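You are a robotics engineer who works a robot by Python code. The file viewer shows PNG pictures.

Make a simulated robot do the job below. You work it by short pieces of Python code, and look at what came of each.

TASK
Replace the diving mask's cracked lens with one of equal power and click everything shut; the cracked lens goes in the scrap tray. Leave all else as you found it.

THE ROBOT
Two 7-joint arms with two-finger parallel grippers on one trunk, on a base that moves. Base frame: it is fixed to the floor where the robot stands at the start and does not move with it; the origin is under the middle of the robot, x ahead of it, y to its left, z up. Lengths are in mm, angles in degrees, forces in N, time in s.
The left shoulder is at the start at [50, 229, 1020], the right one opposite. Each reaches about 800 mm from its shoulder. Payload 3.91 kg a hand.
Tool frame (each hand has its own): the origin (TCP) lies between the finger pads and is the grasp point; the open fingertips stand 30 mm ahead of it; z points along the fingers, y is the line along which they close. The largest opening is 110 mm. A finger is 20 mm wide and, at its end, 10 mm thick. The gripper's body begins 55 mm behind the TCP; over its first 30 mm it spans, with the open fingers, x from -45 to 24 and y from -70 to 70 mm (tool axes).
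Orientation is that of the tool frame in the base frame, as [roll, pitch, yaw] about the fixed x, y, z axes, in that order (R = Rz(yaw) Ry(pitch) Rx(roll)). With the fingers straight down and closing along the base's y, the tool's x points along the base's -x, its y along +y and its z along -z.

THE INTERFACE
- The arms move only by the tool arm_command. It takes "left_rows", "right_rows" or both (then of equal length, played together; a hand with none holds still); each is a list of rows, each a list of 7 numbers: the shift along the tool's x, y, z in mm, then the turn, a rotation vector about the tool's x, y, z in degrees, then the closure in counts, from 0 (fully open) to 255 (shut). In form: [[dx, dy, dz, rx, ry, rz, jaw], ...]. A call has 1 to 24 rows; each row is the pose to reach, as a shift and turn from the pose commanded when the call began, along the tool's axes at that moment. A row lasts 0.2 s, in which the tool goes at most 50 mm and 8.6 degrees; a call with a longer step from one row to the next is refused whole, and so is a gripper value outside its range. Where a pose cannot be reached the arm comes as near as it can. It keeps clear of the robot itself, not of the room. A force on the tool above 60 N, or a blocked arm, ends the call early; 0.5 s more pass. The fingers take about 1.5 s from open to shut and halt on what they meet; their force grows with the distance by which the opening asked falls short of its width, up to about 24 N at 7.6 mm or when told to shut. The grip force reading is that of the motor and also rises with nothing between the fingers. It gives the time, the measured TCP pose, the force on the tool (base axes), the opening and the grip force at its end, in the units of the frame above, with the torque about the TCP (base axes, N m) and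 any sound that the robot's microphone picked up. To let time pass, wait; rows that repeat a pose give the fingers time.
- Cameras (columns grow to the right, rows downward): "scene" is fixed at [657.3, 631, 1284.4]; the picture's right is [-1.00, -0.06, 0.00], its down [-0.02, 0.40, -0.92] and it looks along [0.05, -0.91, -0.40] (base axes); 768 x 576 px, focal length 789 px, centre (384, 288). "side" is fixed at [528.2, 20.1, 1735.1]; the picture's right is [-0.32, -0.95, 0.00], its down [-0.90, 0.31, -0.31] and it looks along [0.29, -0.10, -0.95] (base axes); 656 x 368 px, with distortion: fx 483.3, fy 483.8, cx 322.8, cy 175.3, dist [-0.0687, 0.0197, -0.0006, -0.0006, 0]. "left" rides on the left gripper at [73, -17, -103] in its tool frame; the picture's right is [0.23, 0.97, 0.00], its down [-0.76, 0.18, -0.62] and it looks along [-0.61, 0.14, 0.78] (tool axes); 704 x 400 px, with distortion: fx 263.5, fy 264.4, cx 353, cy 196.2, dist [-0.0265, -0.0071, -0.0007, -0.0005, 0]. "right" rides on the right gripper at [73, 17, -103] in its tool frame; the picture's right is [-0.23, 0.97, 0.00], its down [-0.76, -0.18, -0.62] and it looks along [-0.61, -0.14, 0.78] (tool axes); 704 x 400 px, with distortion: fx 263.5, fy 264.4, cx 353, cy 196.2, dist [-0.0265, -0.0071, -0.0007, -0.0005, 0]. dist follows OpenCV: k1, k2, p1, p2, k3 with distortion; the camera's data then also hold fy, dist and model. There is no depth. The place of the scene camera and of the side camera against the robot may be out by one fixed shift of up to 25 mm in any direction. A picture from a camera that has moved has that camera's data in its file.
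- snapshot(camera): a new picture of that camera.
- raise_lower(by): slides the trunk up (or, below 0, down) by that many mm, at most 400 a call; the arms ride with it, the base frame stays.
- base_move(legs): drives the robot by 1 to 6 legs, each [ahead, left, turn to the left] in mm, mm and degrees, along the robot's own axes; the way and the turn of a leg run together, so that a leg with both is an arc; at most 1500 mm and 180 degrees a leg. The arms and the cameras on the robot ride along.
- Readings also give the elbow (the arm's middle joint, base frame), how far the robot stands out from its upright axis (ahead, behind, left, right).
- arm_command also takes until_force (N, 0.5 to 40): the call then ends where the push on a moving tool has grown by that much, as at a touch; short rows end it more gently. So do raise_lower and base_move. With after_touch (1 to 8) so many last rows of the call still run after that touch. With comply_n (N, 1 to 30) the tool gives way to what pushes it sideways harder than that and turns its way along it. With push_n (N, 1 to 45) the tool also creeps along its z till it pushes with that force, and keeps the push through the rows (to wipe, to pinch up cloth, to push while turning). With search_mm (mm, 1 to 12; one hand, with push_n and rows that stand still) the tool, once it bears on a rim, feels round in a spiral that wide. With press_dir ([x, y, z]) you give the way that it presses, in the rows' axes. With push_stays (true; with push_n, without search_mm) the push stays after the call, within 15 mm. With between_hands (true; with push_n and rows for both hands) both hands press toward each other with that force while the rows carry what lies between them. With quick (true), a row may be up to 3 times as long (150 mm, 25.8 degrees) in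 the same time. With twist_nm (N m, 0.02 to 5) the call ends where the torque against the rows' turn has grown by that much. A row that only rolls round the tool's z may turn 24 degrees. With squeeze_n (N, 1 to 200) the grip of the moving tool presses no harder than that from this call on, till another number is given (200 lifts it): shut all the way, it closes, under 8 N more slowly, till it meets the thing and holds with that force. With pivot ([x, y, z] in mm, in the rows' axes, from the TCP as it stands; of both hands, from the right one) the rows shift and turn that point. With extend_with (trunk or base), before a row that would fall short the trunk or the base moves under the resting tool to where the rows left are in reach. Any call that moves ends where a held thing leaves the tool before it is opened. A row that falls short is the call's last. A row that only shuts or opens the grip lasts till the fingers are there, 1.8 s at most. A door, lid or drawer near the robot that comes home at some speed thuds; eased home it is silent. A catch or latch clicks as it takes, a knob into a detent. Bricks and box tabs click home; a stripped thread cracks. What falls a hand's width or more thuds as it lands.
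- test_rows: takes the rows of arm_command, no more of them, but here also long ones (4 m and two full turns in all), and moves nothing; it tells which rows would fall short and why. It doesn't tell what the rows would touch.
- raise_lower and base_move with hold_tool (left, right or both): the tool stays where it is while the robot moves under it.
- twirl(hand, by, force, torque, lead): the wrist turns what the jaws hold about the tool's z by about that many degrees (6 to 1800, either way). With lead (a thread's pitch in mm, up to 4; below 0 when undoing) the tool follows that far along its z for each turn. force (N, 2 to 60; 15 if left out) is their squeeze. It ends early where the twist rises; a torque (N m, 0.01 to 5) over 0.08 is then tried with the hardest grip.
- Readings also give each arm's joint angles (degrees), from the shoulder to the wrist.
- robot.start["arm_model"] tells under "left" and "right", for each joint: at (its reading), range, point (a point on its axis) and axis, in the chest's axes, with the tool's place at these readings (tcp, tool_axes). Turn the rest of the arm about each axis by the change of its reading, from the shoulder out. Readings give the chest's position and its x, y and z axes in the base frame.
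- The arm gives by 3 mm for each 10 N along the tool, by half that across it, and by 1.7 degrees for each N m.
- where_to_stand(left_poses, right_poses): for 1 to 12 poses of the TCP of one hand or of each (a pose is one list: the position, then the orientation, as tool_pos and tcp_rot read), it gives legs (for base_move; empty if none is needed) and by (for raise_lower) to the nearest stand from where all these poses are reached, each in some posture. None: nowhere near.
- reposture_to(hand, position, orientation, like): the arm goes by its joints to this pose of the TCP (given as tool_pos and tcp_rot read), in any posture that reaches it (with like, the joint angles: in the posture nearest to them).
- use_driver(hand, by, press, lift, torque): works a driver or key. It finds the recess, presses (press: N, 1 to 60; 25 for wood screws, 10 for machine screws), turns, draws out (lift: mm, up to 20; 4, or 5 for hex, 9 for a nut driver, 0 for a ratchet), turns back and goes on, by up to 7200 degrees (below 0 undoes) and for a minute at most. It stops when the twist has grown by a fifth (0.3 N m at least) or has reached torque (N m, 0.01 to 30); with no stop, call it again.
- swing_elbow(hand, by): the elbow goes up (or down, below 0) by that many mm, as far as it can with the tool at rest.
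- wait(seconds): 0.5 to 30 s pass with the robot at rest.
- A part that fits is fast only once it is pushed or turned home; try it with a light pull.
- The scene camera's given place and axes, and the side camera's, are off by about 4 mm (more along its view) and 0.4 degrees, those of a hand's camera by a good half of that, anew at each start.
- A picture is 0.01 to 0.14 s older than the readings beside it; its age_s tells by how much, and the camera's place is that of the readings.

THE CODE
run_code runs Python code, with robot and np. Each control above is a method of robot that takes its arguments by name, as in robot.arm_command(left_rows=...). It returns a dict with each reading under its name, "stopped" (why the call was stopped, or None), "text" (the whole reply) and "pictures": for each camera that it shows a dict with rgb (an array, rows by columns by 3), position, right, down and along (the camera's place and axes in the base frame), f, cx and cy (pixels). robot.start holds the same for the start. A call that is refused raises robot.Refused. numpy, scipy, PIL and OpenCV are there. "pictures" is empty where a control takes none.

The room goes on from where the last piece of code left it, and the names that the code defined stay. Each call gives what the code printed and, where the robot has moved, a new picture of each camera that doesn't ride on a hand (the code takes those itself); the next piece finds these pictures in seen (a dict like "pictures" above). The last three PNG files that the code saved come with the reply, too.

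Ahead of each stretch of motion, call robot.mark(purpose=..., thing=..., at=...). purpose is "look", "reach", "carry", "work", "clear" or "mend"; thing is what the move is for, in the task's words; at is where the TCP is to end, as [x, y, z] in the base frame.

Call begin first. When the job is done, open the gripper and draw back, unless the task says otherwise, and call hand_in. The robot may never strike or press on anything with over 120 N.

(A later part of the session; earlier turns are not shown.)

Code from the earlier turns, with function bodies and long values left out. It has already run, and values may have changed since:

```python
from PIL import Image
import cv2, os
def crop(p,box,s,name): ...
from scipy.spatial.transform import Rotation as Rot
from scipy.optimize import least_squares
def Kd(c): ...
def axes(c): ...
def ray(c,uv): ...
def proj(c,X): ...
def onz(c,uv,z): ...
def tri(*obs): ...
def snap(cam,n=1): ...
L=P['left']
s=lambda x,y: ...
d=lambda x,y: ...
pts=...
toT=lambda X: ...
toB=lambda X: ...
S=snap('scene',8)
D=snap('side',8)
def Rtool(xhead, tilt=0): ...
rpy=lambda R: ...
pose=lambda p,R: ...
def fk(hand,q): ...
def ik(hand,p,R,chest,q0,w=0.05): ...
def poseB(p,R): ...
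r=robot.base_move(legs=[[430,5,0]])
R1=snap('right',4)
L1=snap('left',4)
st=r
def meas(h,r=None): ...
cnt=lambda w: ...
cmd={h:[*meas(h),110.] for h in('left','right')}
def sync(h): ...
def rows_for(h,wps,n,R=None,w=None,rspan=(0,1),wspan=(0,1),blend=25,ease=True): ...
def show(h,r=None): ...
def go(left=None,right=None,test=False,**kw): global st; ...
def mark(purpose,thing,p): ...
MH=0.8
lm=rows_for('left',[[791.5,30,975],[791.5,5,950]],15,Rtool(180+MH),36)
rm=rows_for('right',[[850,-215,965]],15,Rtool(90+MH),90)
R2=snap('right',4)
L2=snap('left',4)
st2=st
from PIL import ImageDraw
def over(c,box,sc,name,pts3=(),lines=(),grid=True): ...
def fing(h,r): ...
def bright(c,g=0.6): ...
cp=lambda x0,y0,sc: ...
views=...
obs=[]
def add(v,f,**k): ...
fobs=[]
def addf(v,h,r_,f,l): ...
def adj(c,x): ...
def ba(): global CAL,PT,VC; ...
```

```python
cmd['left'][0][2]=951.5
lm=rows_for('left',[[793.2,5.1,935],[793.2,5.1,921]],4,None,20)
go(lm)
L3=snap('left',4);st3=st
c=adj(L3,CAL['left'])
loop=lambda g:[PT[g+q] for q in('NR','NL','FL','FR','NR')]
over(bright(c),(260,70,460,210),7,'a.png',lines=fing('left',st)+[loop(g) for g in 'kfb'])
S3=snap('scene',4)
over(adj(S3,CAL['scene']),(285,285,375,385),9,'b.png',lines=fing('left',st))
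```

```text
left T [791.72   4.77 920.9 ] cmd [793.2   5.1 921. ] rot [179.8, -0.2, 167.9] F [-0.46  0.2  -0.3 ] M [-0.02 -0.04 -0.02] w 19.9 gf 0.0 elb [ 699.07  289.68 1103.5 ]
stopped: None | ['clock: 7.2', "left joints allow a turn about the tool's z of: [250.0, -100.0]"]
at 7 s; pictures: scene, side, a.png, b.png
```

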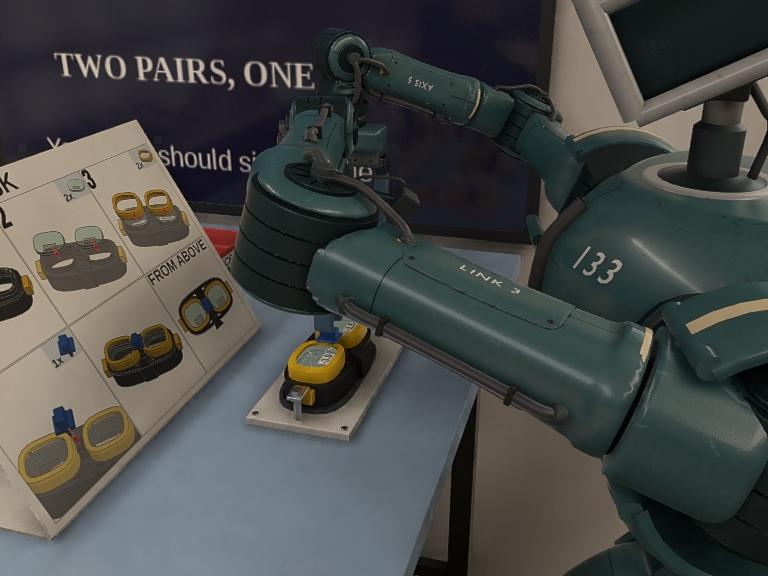

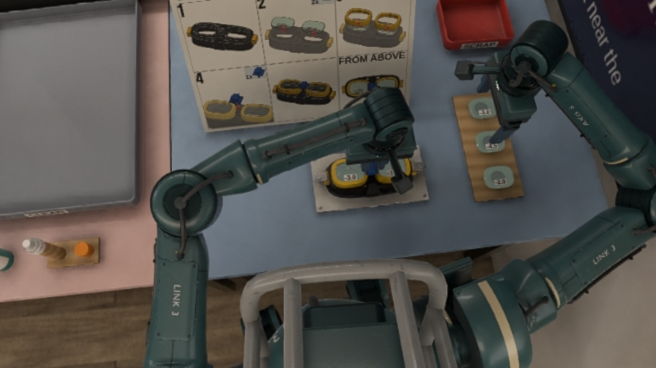

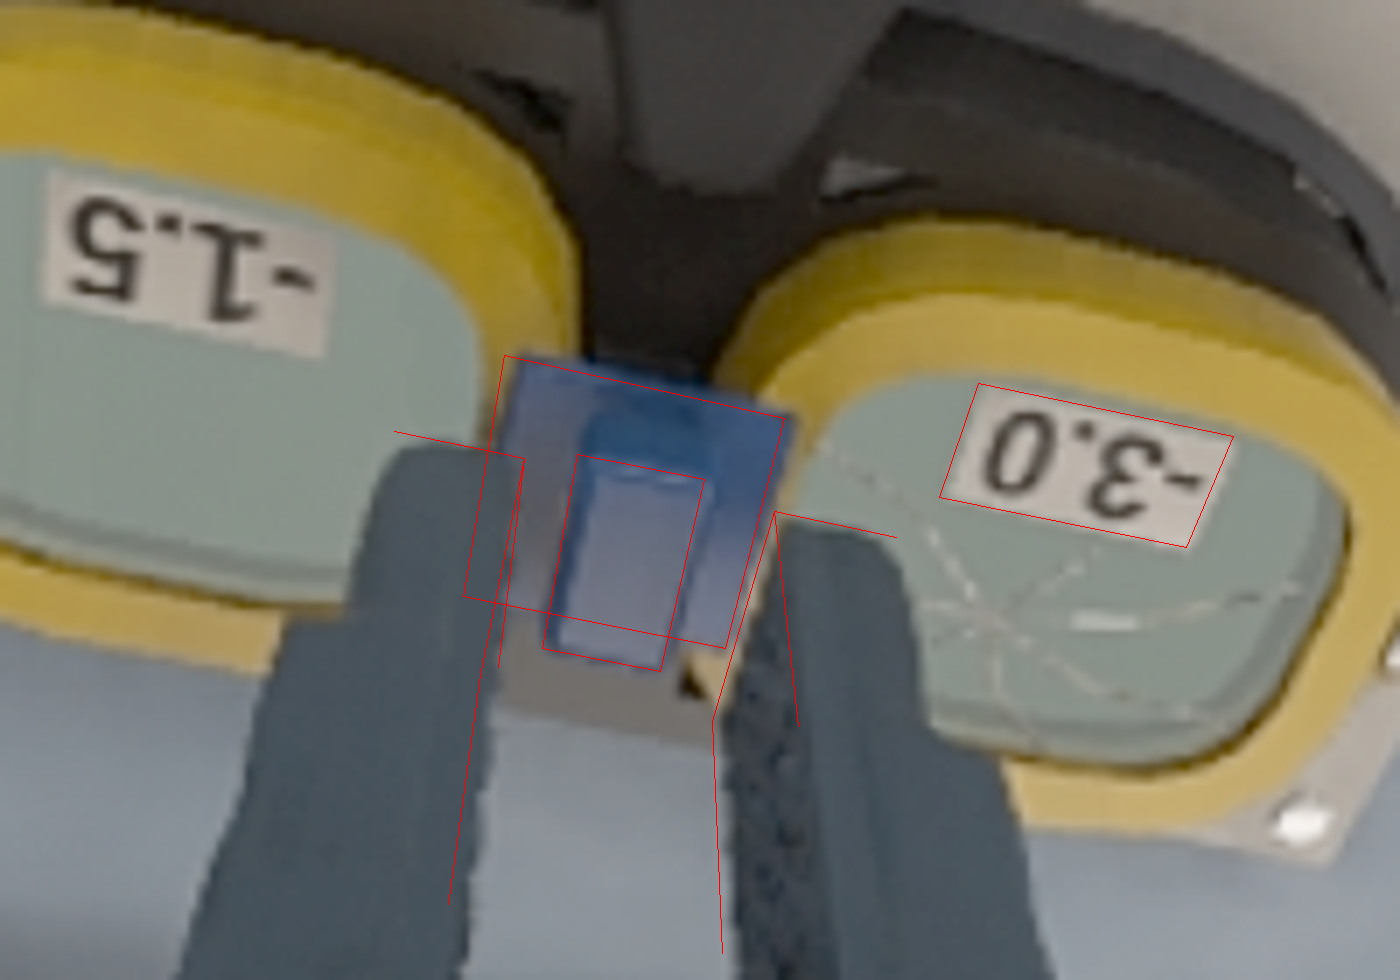

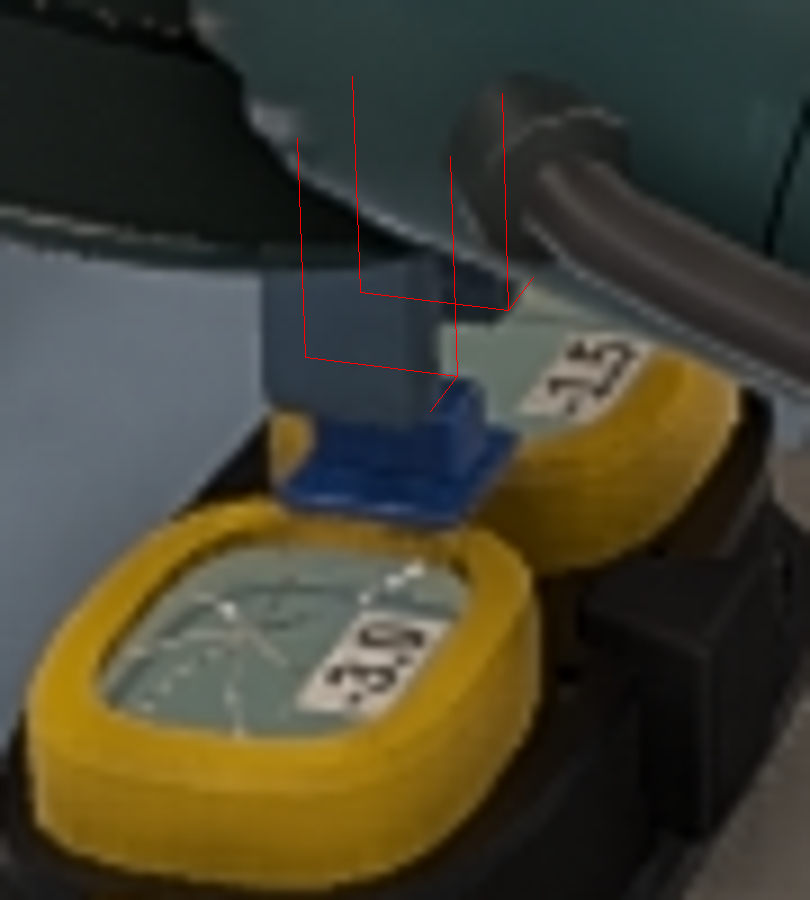

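```python
lm=rows_for('left',[[793.5,5.4,901]],7,None,20,ease=False)
go(lm,until_force=3)
L4=snap('left',2)
over(bright(adj(L4,CAL['left'])),(260,70,460,210),6,'a.png')
over(adj(snap('scene',3),CAL['scene']),(285,285,375,385),9,'b.png',lines=fing('left',st))
```

```text
left T [792.79   6.35 908.7 ] cmd [793.5   5.4 901. ] rot [179.8, -0.2, 167.9] F [-0.7   0.35  1.  ] M [ 0.01  0.02 -0.01] w 19.9 gf 0.1 elb [ 699.12  293.07 1094.3 ]
stopped: stopped in row 6 (left hand): the force on the tool changed by as much as was asked; the commanded pose now lies on the row's line, as far along as the tool got | ['clock: 9.0', "left joints allow a turn about the tool's z of: [250.0, -100.0]", "stopped in row 6 (left hand): the force on the tool changed by as much as was asked; the commanded pose now lies on the row's line, as far along as the tool got"]
at 9 s; pictures: scene, side, a.png, b.png
```

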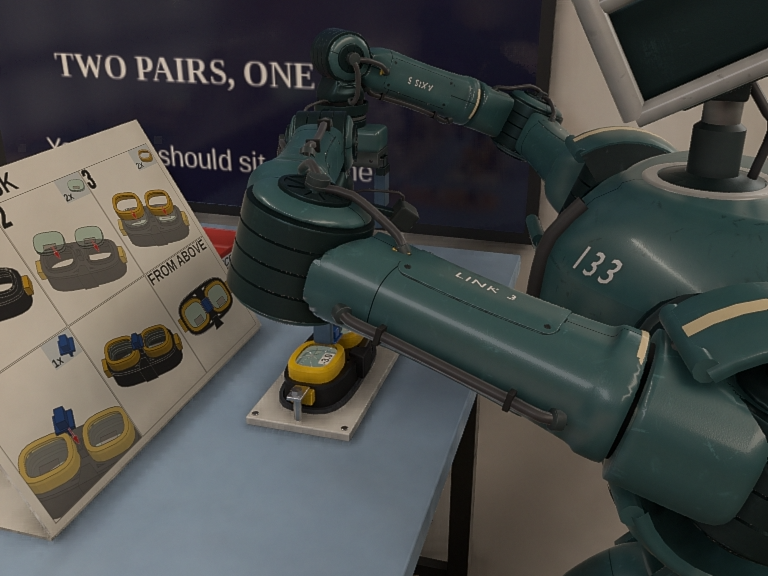

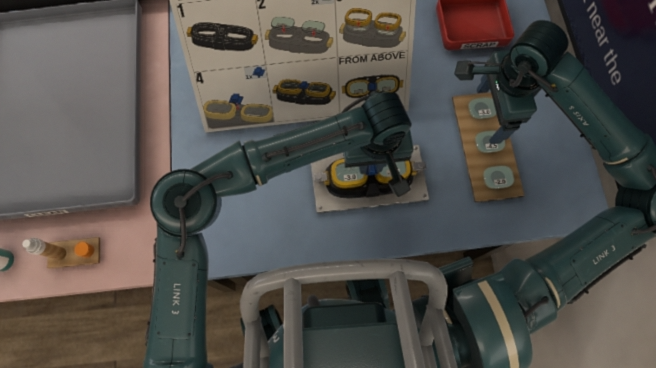

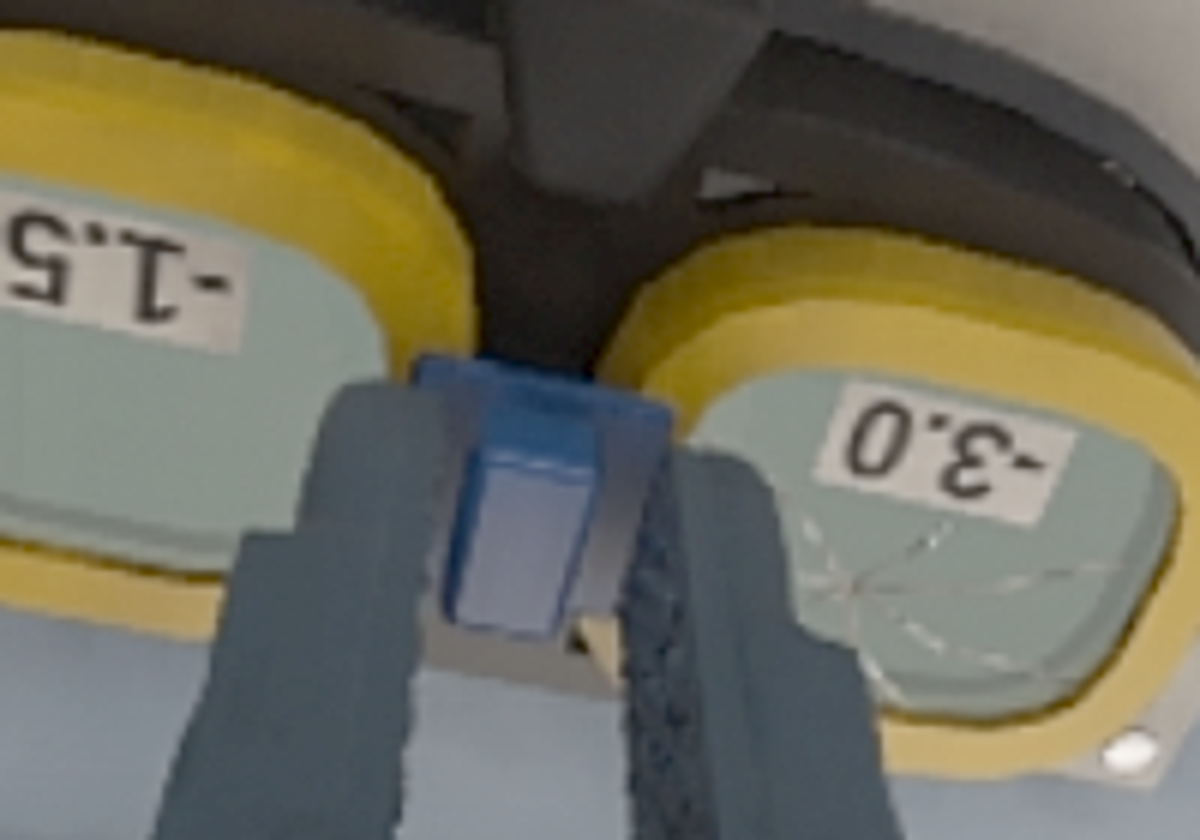

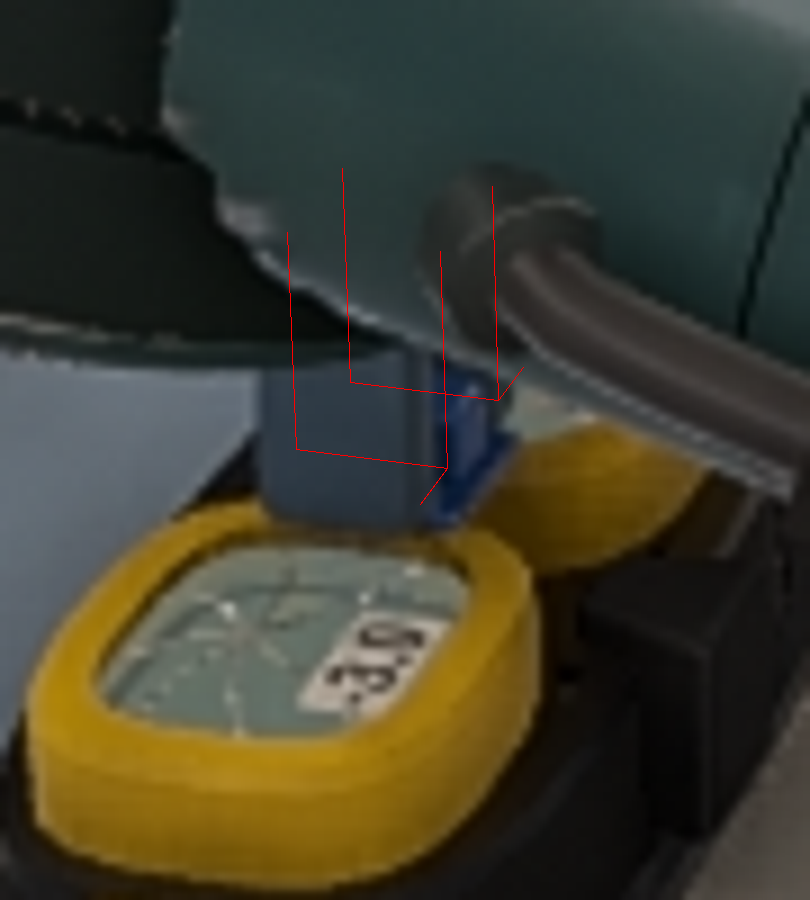

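```python
st4=st
cmd['left'][0]=toB([793.4,5.3,908.7])
def grip(h,w,dp=(0,0,0),**kw):
    m=rows_for(h,[toT(cmd[h][0])+np.array(dp)+1e-6],1,None,w)
    if any(dp): m[0].insert(0,m[0][0][:6]+[int(round(cnt(cmd[h][2])))])
    else: m[0][0][:6]=[0]*6
    return go(**{h:m},**kw)
grip('left',0,(0,0,0.6))
stclip=st; clip_home=toT(cmd['left'][0]).copy()
L5=snap('left',3)
mark('work',"mask's blue clip",clip_home+[0,0,30])
go(rows_for('left',[clip_home+[0,0,30]],7),until_force=36)
L6=snap('left',3)
over(bright(L5),(260,70,460,210),6,'a.png');over(bright(L6),(260,70,460,210),6,'b.png')
over(adj(snap('scene',3),CAL['scene']),(285,275,375,385),8,'c.png')
```

```text
left T [793.38   4.23 908.8 ] cmd [793.4   5.3 909.3] rot [-180.0, -0.1, 167.8] F [ 0.97 -3.78  0.  ] M [-0.1   0.01  0.02] w 10.8 gf 23.9 elb [ 700.08  294.22 1092.8 ]
stopped: None | ['clock: 9.8', "left joints allow a turn about the tool's z of: [250.0, -100.0]"]
left T [794.62   4.2  937.  ] cmd [793.4   5.3 939.3] rot [179.9, -0.1, 167.9] F [-0.16  0.68  0.  ] M [-0.    0.02 -0.01] w 10.8 gf 23.8 elb [ 693.7  290.3 1106.2]
stopped: None | ['clock: 11.6', "left joints allow a turn about the tool's z of: [250.0, -100.0]", 'heard: pop']
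at 12 s; pictures: scene, side, a.png, b.png, c.png
```

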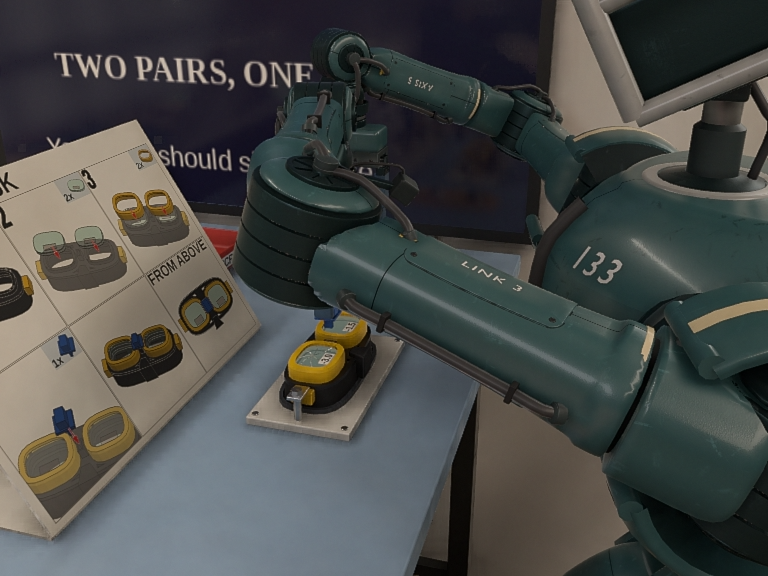

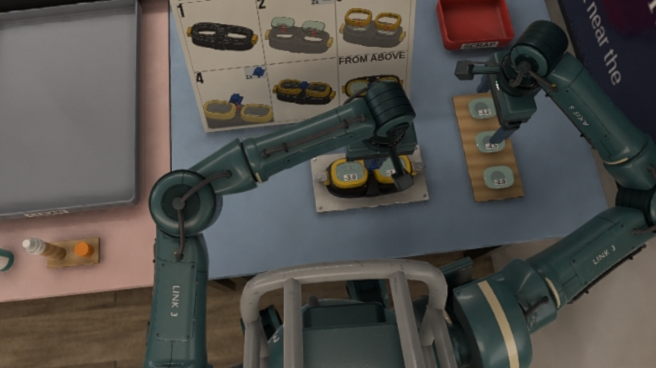

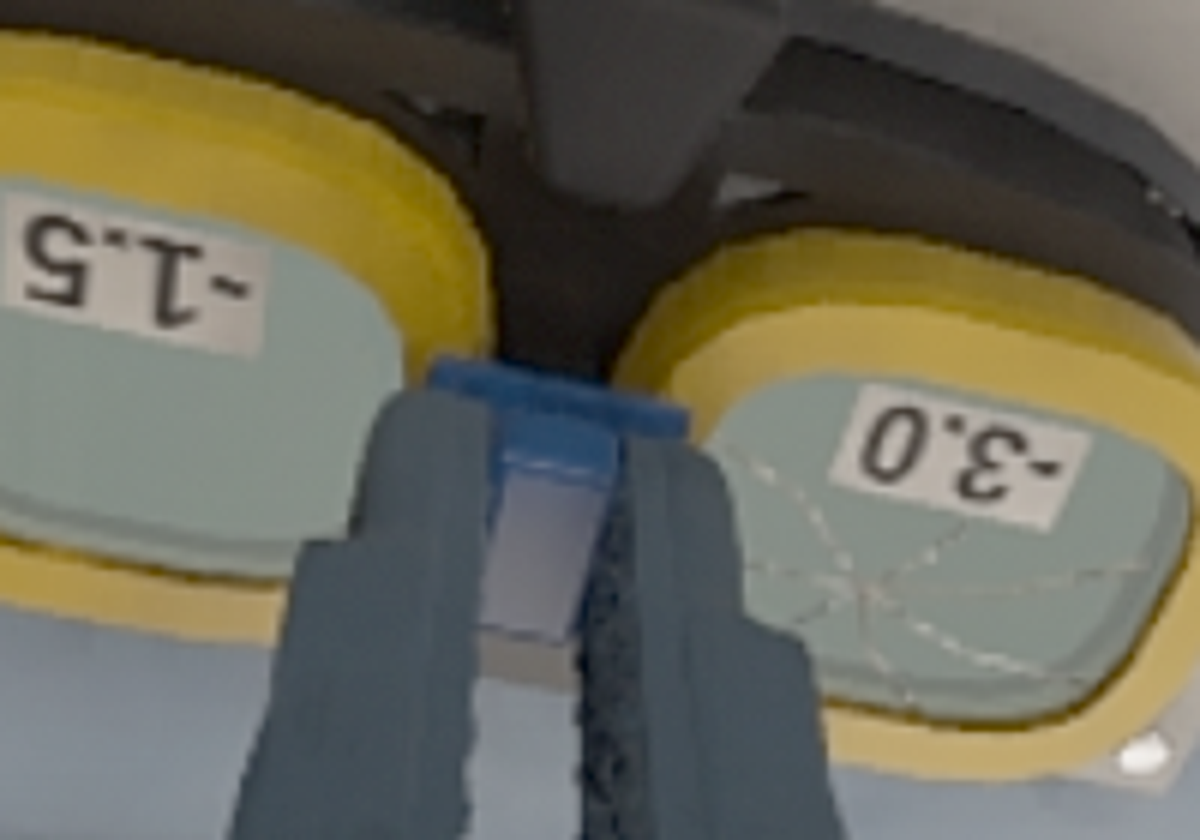

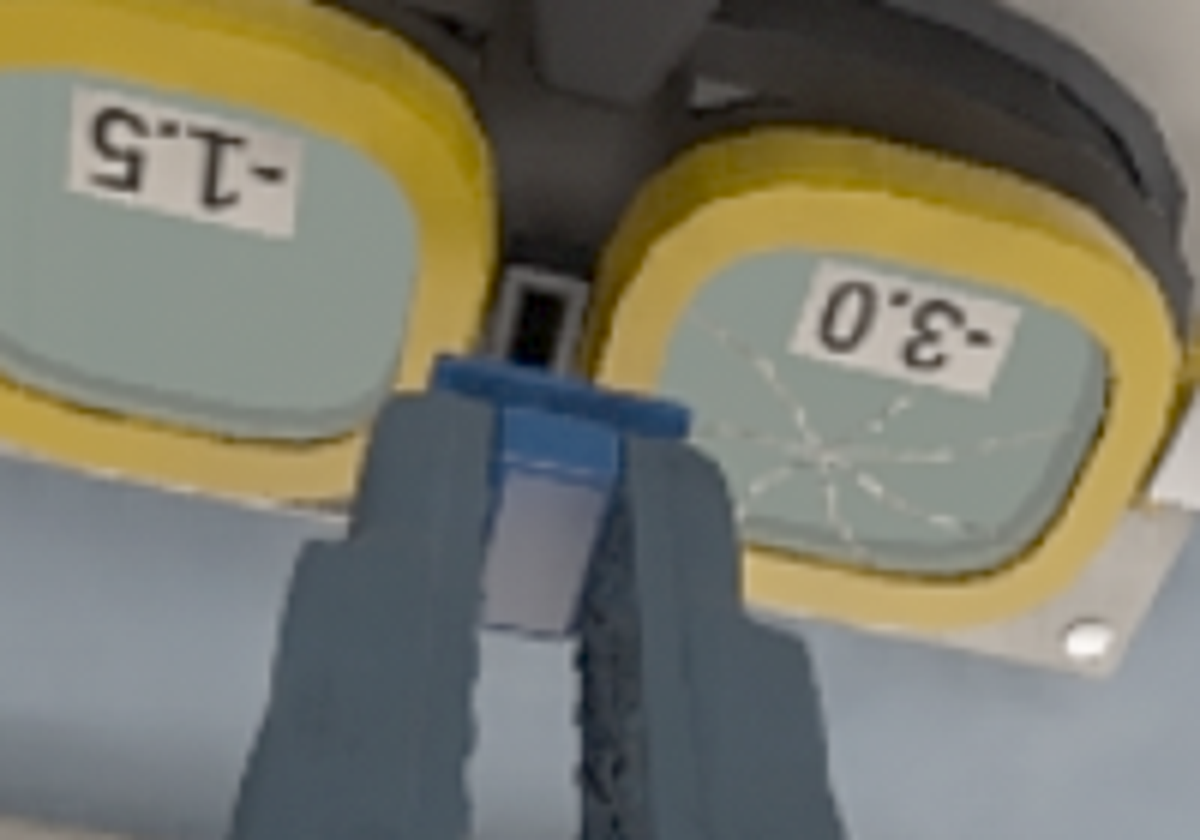

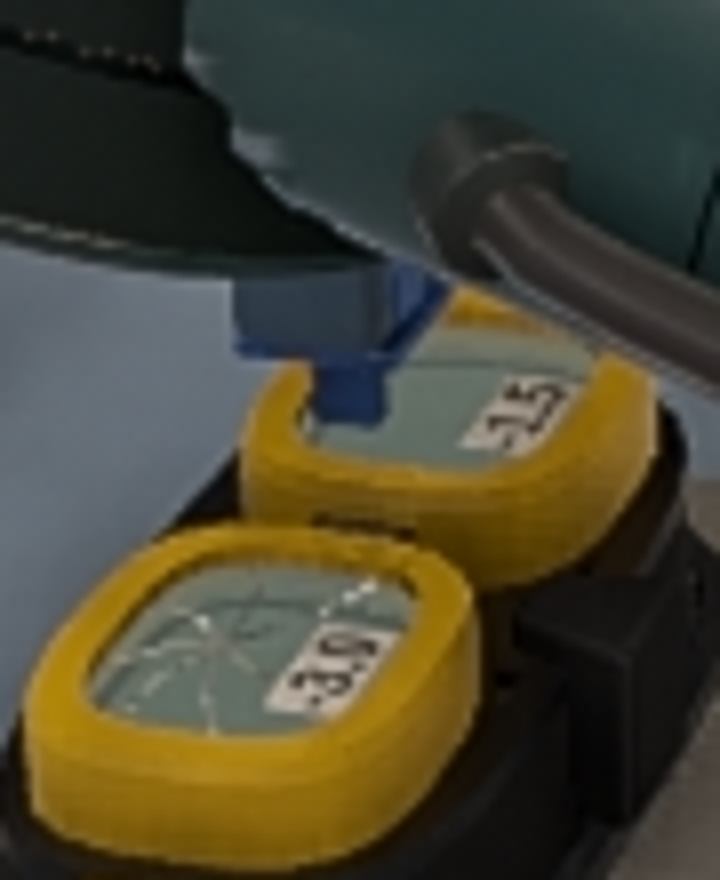

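```python
st6=st
lm=rows_for('left',[[790,30,950],[765,260,950]],10)
rm=rows_for('right',[[793,30,950],[793,46,925]],10,Rtool(90+0.6),78)
go(lm,rm,test=True)
mark('reach',"yellow rim of the cracked lens",[793,46,895])
go(lm,rm)
R7=snap('right',4);L7=snap('left',4);st7=st
crop(R7,(0,0,704,400),2,'a.png');crop(L7,(0,0,704,400),2,'b.png')
over(bright(adj(R7,CAL['right'])),(250,70,460,290),6,'c.png',lines=[loop(g) for g in 'ab'])
```

```text
every row is in reach
left T [765.27 258.67 948.  ] cmd [765. 260. 950.] rot [179.9, -0.1, 167.8] F [-0.04  0.19  0.  ] M [-0.    0.01  0.01] w 10.8 gf 23.7 elb [ 632.59  526.21 1101.3 ]
right T [794.84  46.22 924.5 ] cmd [793.  46. 925.] rot [-179.8, 0.1, 77.8] F [ 0.52 -0.5  -0.5 ] M [ 0.01 -0.02  0.  ] w 77.9 gf 0.0 elb [ 778.33 -251.69 1084.9 ]
stopped: None | ['clock: 14.1', "left joints allow a turn about the tool's z of: [240.0, -140.0]", "right joints allow a turn about the tool's z of: [200.0, -170.0]"]
at 14 s; pictures: scene, side, a.png, b.png, c.png
```

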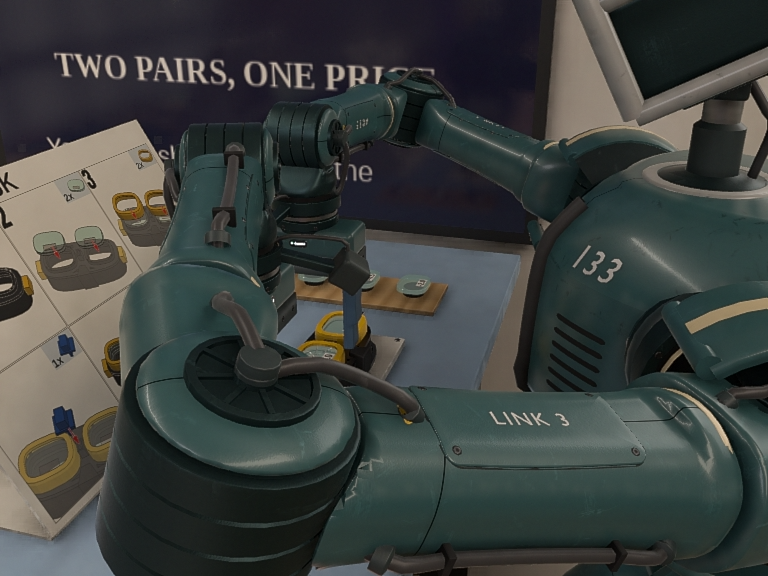

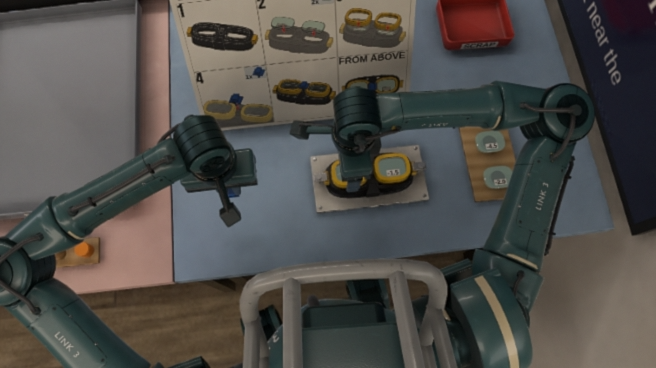

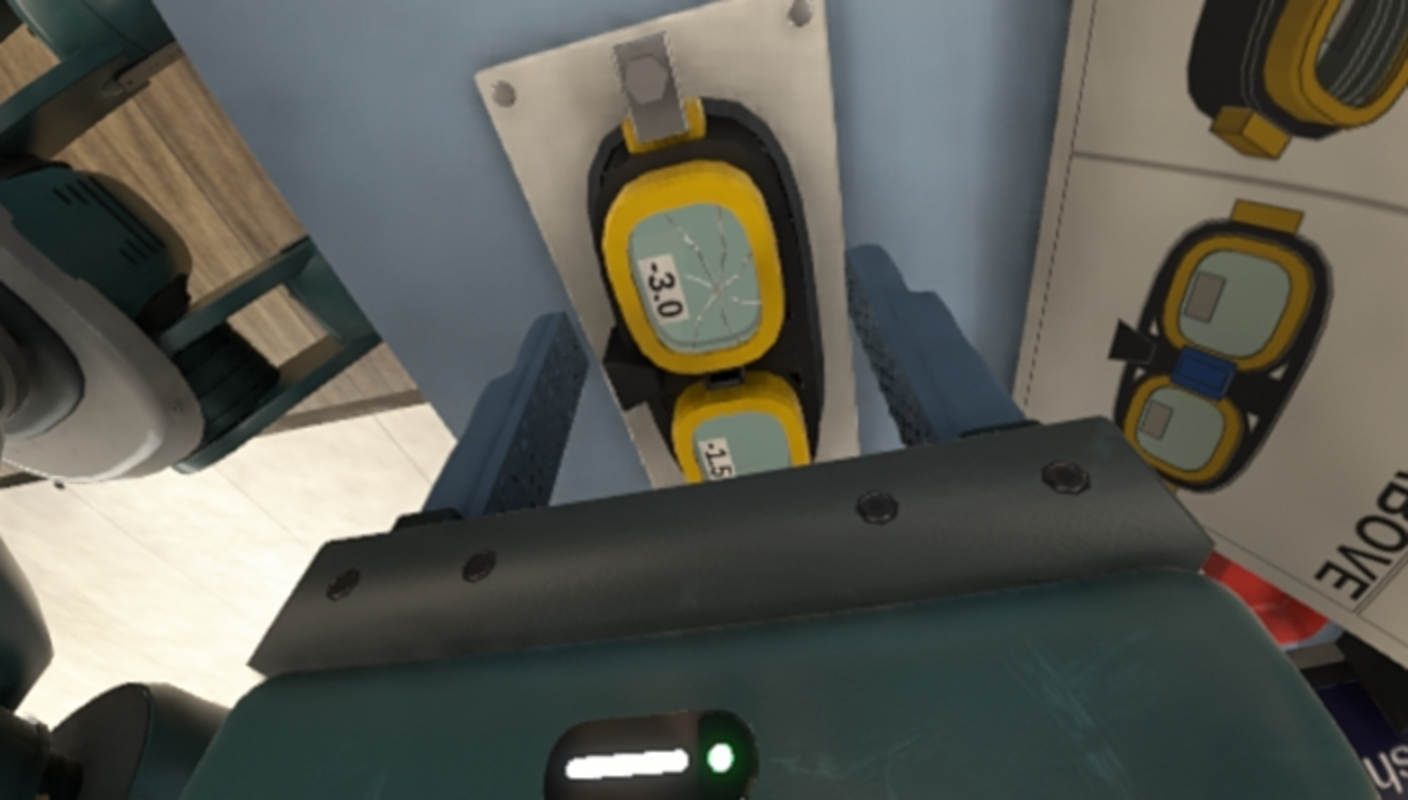

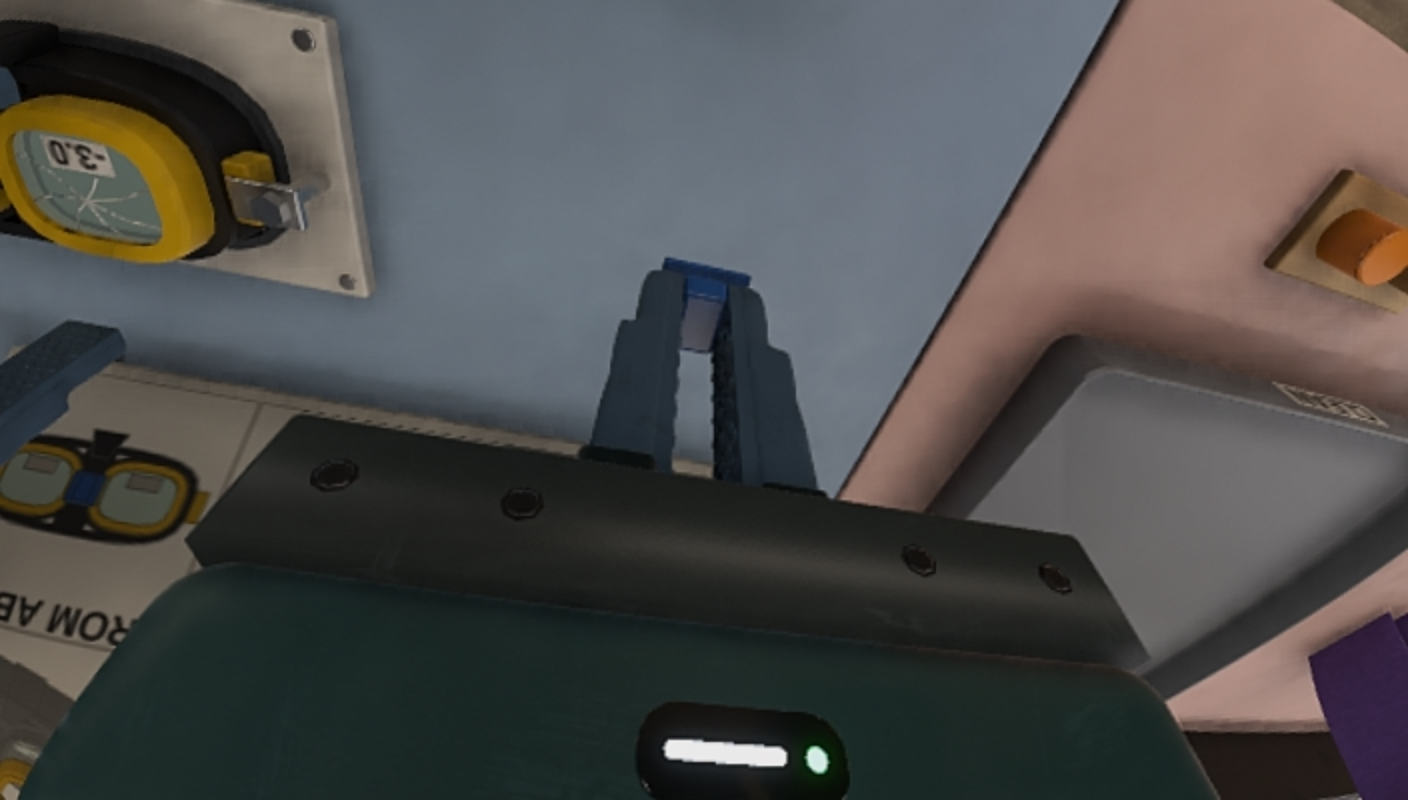

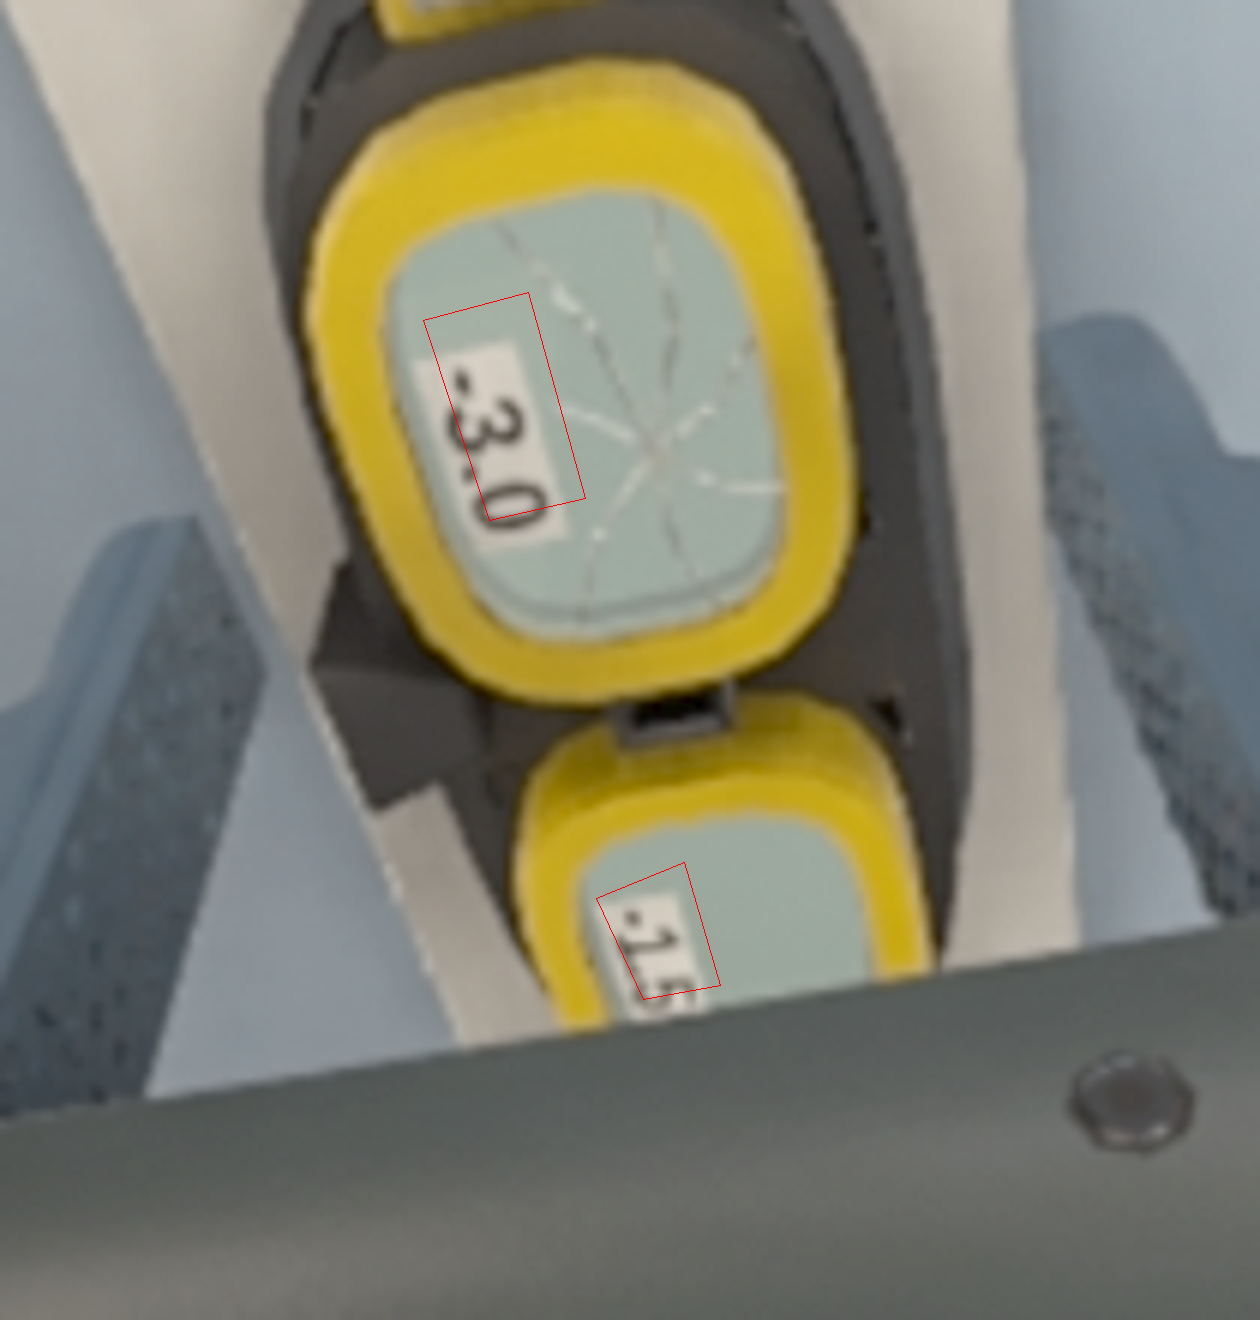

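```python
views.update({'R7':(R7,'right'),'L3':(L3,'left'),'L4':(L4,'left'),'L6':(L6,'left'),'L7':(L7,'left')})
add('R7',cp(250,70,6),bNL=(411,364),bFL=(512,339),bFR=(570,536),bNR=(479,555),aNL=(598,906),aFL=(673,891),crack=(657,449))
add('R7',cp(0,0,2),scrNL=(504,93),scrFL=(800,12),plateNL=(474,76))
add('L3',cp(260,70,7),aNR=(50,167),aNL=(337,233),aFL=(324,360),aFR=(43,300),bNR=(982,384),bNL=(1234,439),bFL=(1187,549),bFR=(944,497),crack=(994,629))
add('L4',cp(260,70,6),bNR=(848,380),bNL=(1078,429),bFL=(1034,527),bFR=(813,478),aFL=(238,354),aNL=(251,240),crack=(846,592),scrFL=(1130,752))
add('L6',cp(260,70,6),aNR=(72,84),aNL=(305,138),aFL=(294,240),aFR=(68,191),bNR=(820,260),bNL=(1022,305),bFL=(986,397),bFR=(790,353),crack=(823,459),scrFL=(1087,639))
add('L2',cp(260,60,7),crack=(937,555));add('R1',cp(245,0,6),crack=(1038,522));add('S',cp(275,300,9),crack=(339,497))
add('L7',cp(0,0,2),scrNL=(303,39),scrFL=(347,281),crack=(88,203))
def ba():
    global CAL,VC,PT
    names=sorted({o[1] for o in obs});cams=['scene','side','left','right'];vs=[v for v in views if views[v][1] in('left','right')]
    X0=np.array([tri(*[(views[v][0],uv) for v,n,uv in obs if n==k])[0] for k in names])
    def un(x): return dict(zip(cams,x[:24].reshape(4,6))),dict(zip(vs,x[24:24+6*len(vs)].reshape(-1,6))),dict(zip(names,x[24+6*len(vs):].reshape(-1,3)))
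    def f(x):
        C,V,X=un(x);res=[]
        for v,(c,k) in views.items():
            c1=adj(c,C[k]);c2=adj(c1,V[v]) if v in V else c1
            o=[q for q in obs if q[0]==v]
            if o: res+=list(((proj(c2,np.array([X[q[1]] for q in o]))-np.array([q[2] for q in o]))/0.4).ravel())
            o=[q for q in fobs if q[0]==v]
            if o: res+=list(((proj(c1,np.array([q[1] for q in o]))-np.array([q[2] for q in o]))/2.0).ravel())
        for k in cams: res+=list(C[k]/([15]*3+[.4]*3 if k in('scene','side') else [2.5]*3+[.25]*3))
        for v in vs: res+=list(V[v]/([.9]*3+[.1]*3))
        res+=[(X['f'+q][2]-878)/2 for q in('NR','NL','FL','FR')]
        return np.array(res)
    rr=least_squares(f,np.r_[np.zeros(24+6*len(vs)),X0.ravel()],max_nfev=15);CAL,V,PT=un(rr.x)
    VC={v:(adj(adj(c,CAL[k]),V[v]) if v in V else adj(c,CAL[k])) for v,(c,k) in views.items()}
    print('rms',np.sqrt(np.mean(rr.fun**2)));print(CAL);print(V)
ba()
for k,X in PT.items(): print(k,toT(X))
for g in 'abcdkf': print(g,toT(np.mean([PT[g+q] for q in('NR','NL','FL','FR')],0)))
for n,c,h,r_ in [('L2',L2,'left',st2),('L3',L3,'left',st3),('L1',L1,'left',r),('R2',R2,'right',st2),('R7',R7,'right',st7),('R1',R1,'right',r)]:
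    p,R=meas(h,r_);print(n,R.T@(c['position']-p))
```

```text
rms 0.6011453472251583
{'scene': array([ 3.6 , -7.25, 15.92, -0.02, -0.6 , -0.2 ]), 'side': array([11.49, -2.35,  5.64, -0.08,  0.1 , -0.06]), 'left': array([ 1.42, -3.25, -0.18, -0.07, -0.06, -0.05]), 'right': array([ 0.21, -0.61, -0.39, -0.02, -0.04,  0.14])}
{'L': array([-0.04,  0.5 ,  0.05, -0.04,  0.  , -0.05]), 'L1': array([ 0., -0., -0.,  0., -0., -0.]), 'L2': array([-0.15, -0.54, -0.77,  0.05,  0.01,  0.06]), 'R1': array([ 0.06, -1.02,  0.68,  0.04, -0.01,  0.04]), 'R2': array([ 0.15,  0.37, -1.28,  0.  , -0.01, -0.01]), 'R7': array([ 0.12, -0.66,  0.3 , -0.  ,  0.02,  0.  ]), 'L3': array([-0.68,  0.09, -0.01,  0.02, -0.03, -0.03]), 'L4': array([ 0.38,  0.03, -0.14, -0.01,  0.03, -0.03]), 'L6': array([-0.27, -0.03,  0.19,  0.  , -0.01,  0.02]), 'L7': array([-0.  ,  0.6 , -0.56, -0.06, -0.05,  0.02])}
aFL [786.82 -24.1  870.68]
aFR [787.28 -48.3  870.65]
aNL [775.83 -24.51 870.39]
aNR [775.89 -48.34 871.06]
bFL [785.77  56.59 870.97]
bFR [786.13  32.65 871.26]
bNL [774.59  56.16 870.87]
bNR [775.18  32.35 871.13]
boardFL [ 948.05 -194.53  825.35]
boardNL [ 720.31 -197.56  824.71]
cFL [ 829.65 -233.27  844.51]
cFR [ 829.46 -256.63  846.04]
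cNL [ 817.78 -233.1   844.39]
cNR [ 817.74 -256.75  845.23]
crack [797.89  41.08 870.92]
dFL [ 903.03 -234.47  844.88]
dFR [ 903.32 -258.43  845.79]
dNL [ 891.74 -234.49  844.31]
dNR [ 892.24 -258.8   844.72]
fFL [803.07  17.01 876.84]
fFR [803.05  -7.48 877.63]
fNL [780.15  15.96 876.73]
fNR [780.33  -8.21 876.93]
kFL [801.13  10.31 886.32]
kFR [801.03  -0.25 886.86]
kNL [782.61   9.33 886.51]
kNR [782.65  -1.16 887.1 ]
plateNL [731.33 112.13 827.62]
scrFL [837.48 106.26 829.38]
scrFR [841.54 -98.41 824.65]
scrNL [738.7  105.18 828.82]
scrNR [740.98 -98.62 829.03]
spfar [ 897.78 -246.75  844.27]
spmid [ 823.64 -245.45  844.2 ]
spnear [ 748.91 -247.14  843.41]
a [781.45 -36.31 870.7 ]
b [780.42  44.44 871.06]
c [ 823.66 -244.94  845.04]
d [ 897.58 -246.55  844.92]
k [791.85   4.56 886.7 ]
f [791.65   4.32 877.03]
L2 [  71.36  -15.78 -103.41]
L3 [  71.77  -15.76 -105.21]
L1 [  71.74  -16.07 -106.6 ]
R2 [ 72.44  16.34 -99.9 ]
R7 [  73.32   16.39 -101.59]
R1 [  72.79   16.49 -102.67]
at 14 s; pictures: none, as the robot has not moved
```

```python
def rect(c,ctr,z,half=50,sc=8):
    g=(np.arange(2*half*sc)+.5)/sc-half
    ll,aa=np.meshgrid(ctr[1]-g,ctr[0]-g)
    X=toB(np.c_[aa.ravel(),ll.ravel(),np.full(aa.size,z)]);Xc=(X-c['position'])@axes(c)
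    K,dd=Kd(c);x=Xc[:,0]/Xc[:,2];y=Xc[:,1]/Xc[:,2];r2=x*x+y*y;k=1+dd[0]*r2+dd[1]*r2*r2
    u=K[0,0]*(x*k+2*dd[2]*x*y+dd[3]*(r2+2*x*x))+K[0,2]-.5;v=K[1,1]*(y*k+dd[2]*(r2+2*y*y)+2*dd[3]*x*y)+K[1,2]-.5
    im=cv2.remap(c['rgb'],u.reshape(aa.shape).astype('f'),v.reshape(aa.shape).astype('f'),cv2.INTER_CUBIC)
    for i in range(0,2*half+1,10):
        for j in range(0,2*half+1,10): cv2.drawMarker(im,(i*sc,j*sc),(255,0,0),cv2.MARKER_CROSS,16 if (i==half or j==half) else 6,1)
    return im
Image.fromarray(np.hstack([rect(bright(VC[v]),(791.2,44.6),874.5) for v in('R7','L2')])).save('a.png')
def sq(ctr,ha,hl,z,n=3.2,ang=0.6):
    t=np.linspace(0,2*np.pi,73);a=ha*np.sign(np.cos(t))*abs(np.cos(t))**(2/n);l=hl*np.sign(np.sin(t))*abs(np.sin(t))**(2/n);q=np.radians(ang)
    return toB(np.c_[ctr[0]+a*np.cos(q)-l*np.sin(q),ctr[1]+a*np.sin(q)+l*np.cos(q),np.full(73,z)])
over(bright(VC['S']),(275,300,385,420),9,'b.png',lines=[sq((791.2,44.6),29.5,35.5,z) for z in(874.5,859)])
over(bright(VC['L7']),(0,0,200,170),6,'c.png',lines=[sq((791.2,44.6),29.5,35.5,z) for z in(874.5,859)])
print([toT(meas('right',robot.snapshot(camera='right'))[0]) for i in range(3)])
```

```text
Traceback (most recent call last):
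  File "code19", line 18, in <module>
    print([toT(meas('right',robot.snapshot(camera='right'))[0]) for i in range(3)])
               ~~~~^^^^^^^^^^^^^^^^^^^^^^^^^^^^^^^^^^^^^^^^
  File "code10", line 4, in meas
    r=r or st; return np.array(r[h+'_tool_pos'],float),Rot.from_euler('xyz',r[h+'_tcp_rot'],degrees=True).as_matrix()
                               ~^^^^^^^^^^^^^^^
KeyError: 'right_tool_pos'
at 14 s; pictures: a.png, b.png, c.png
```

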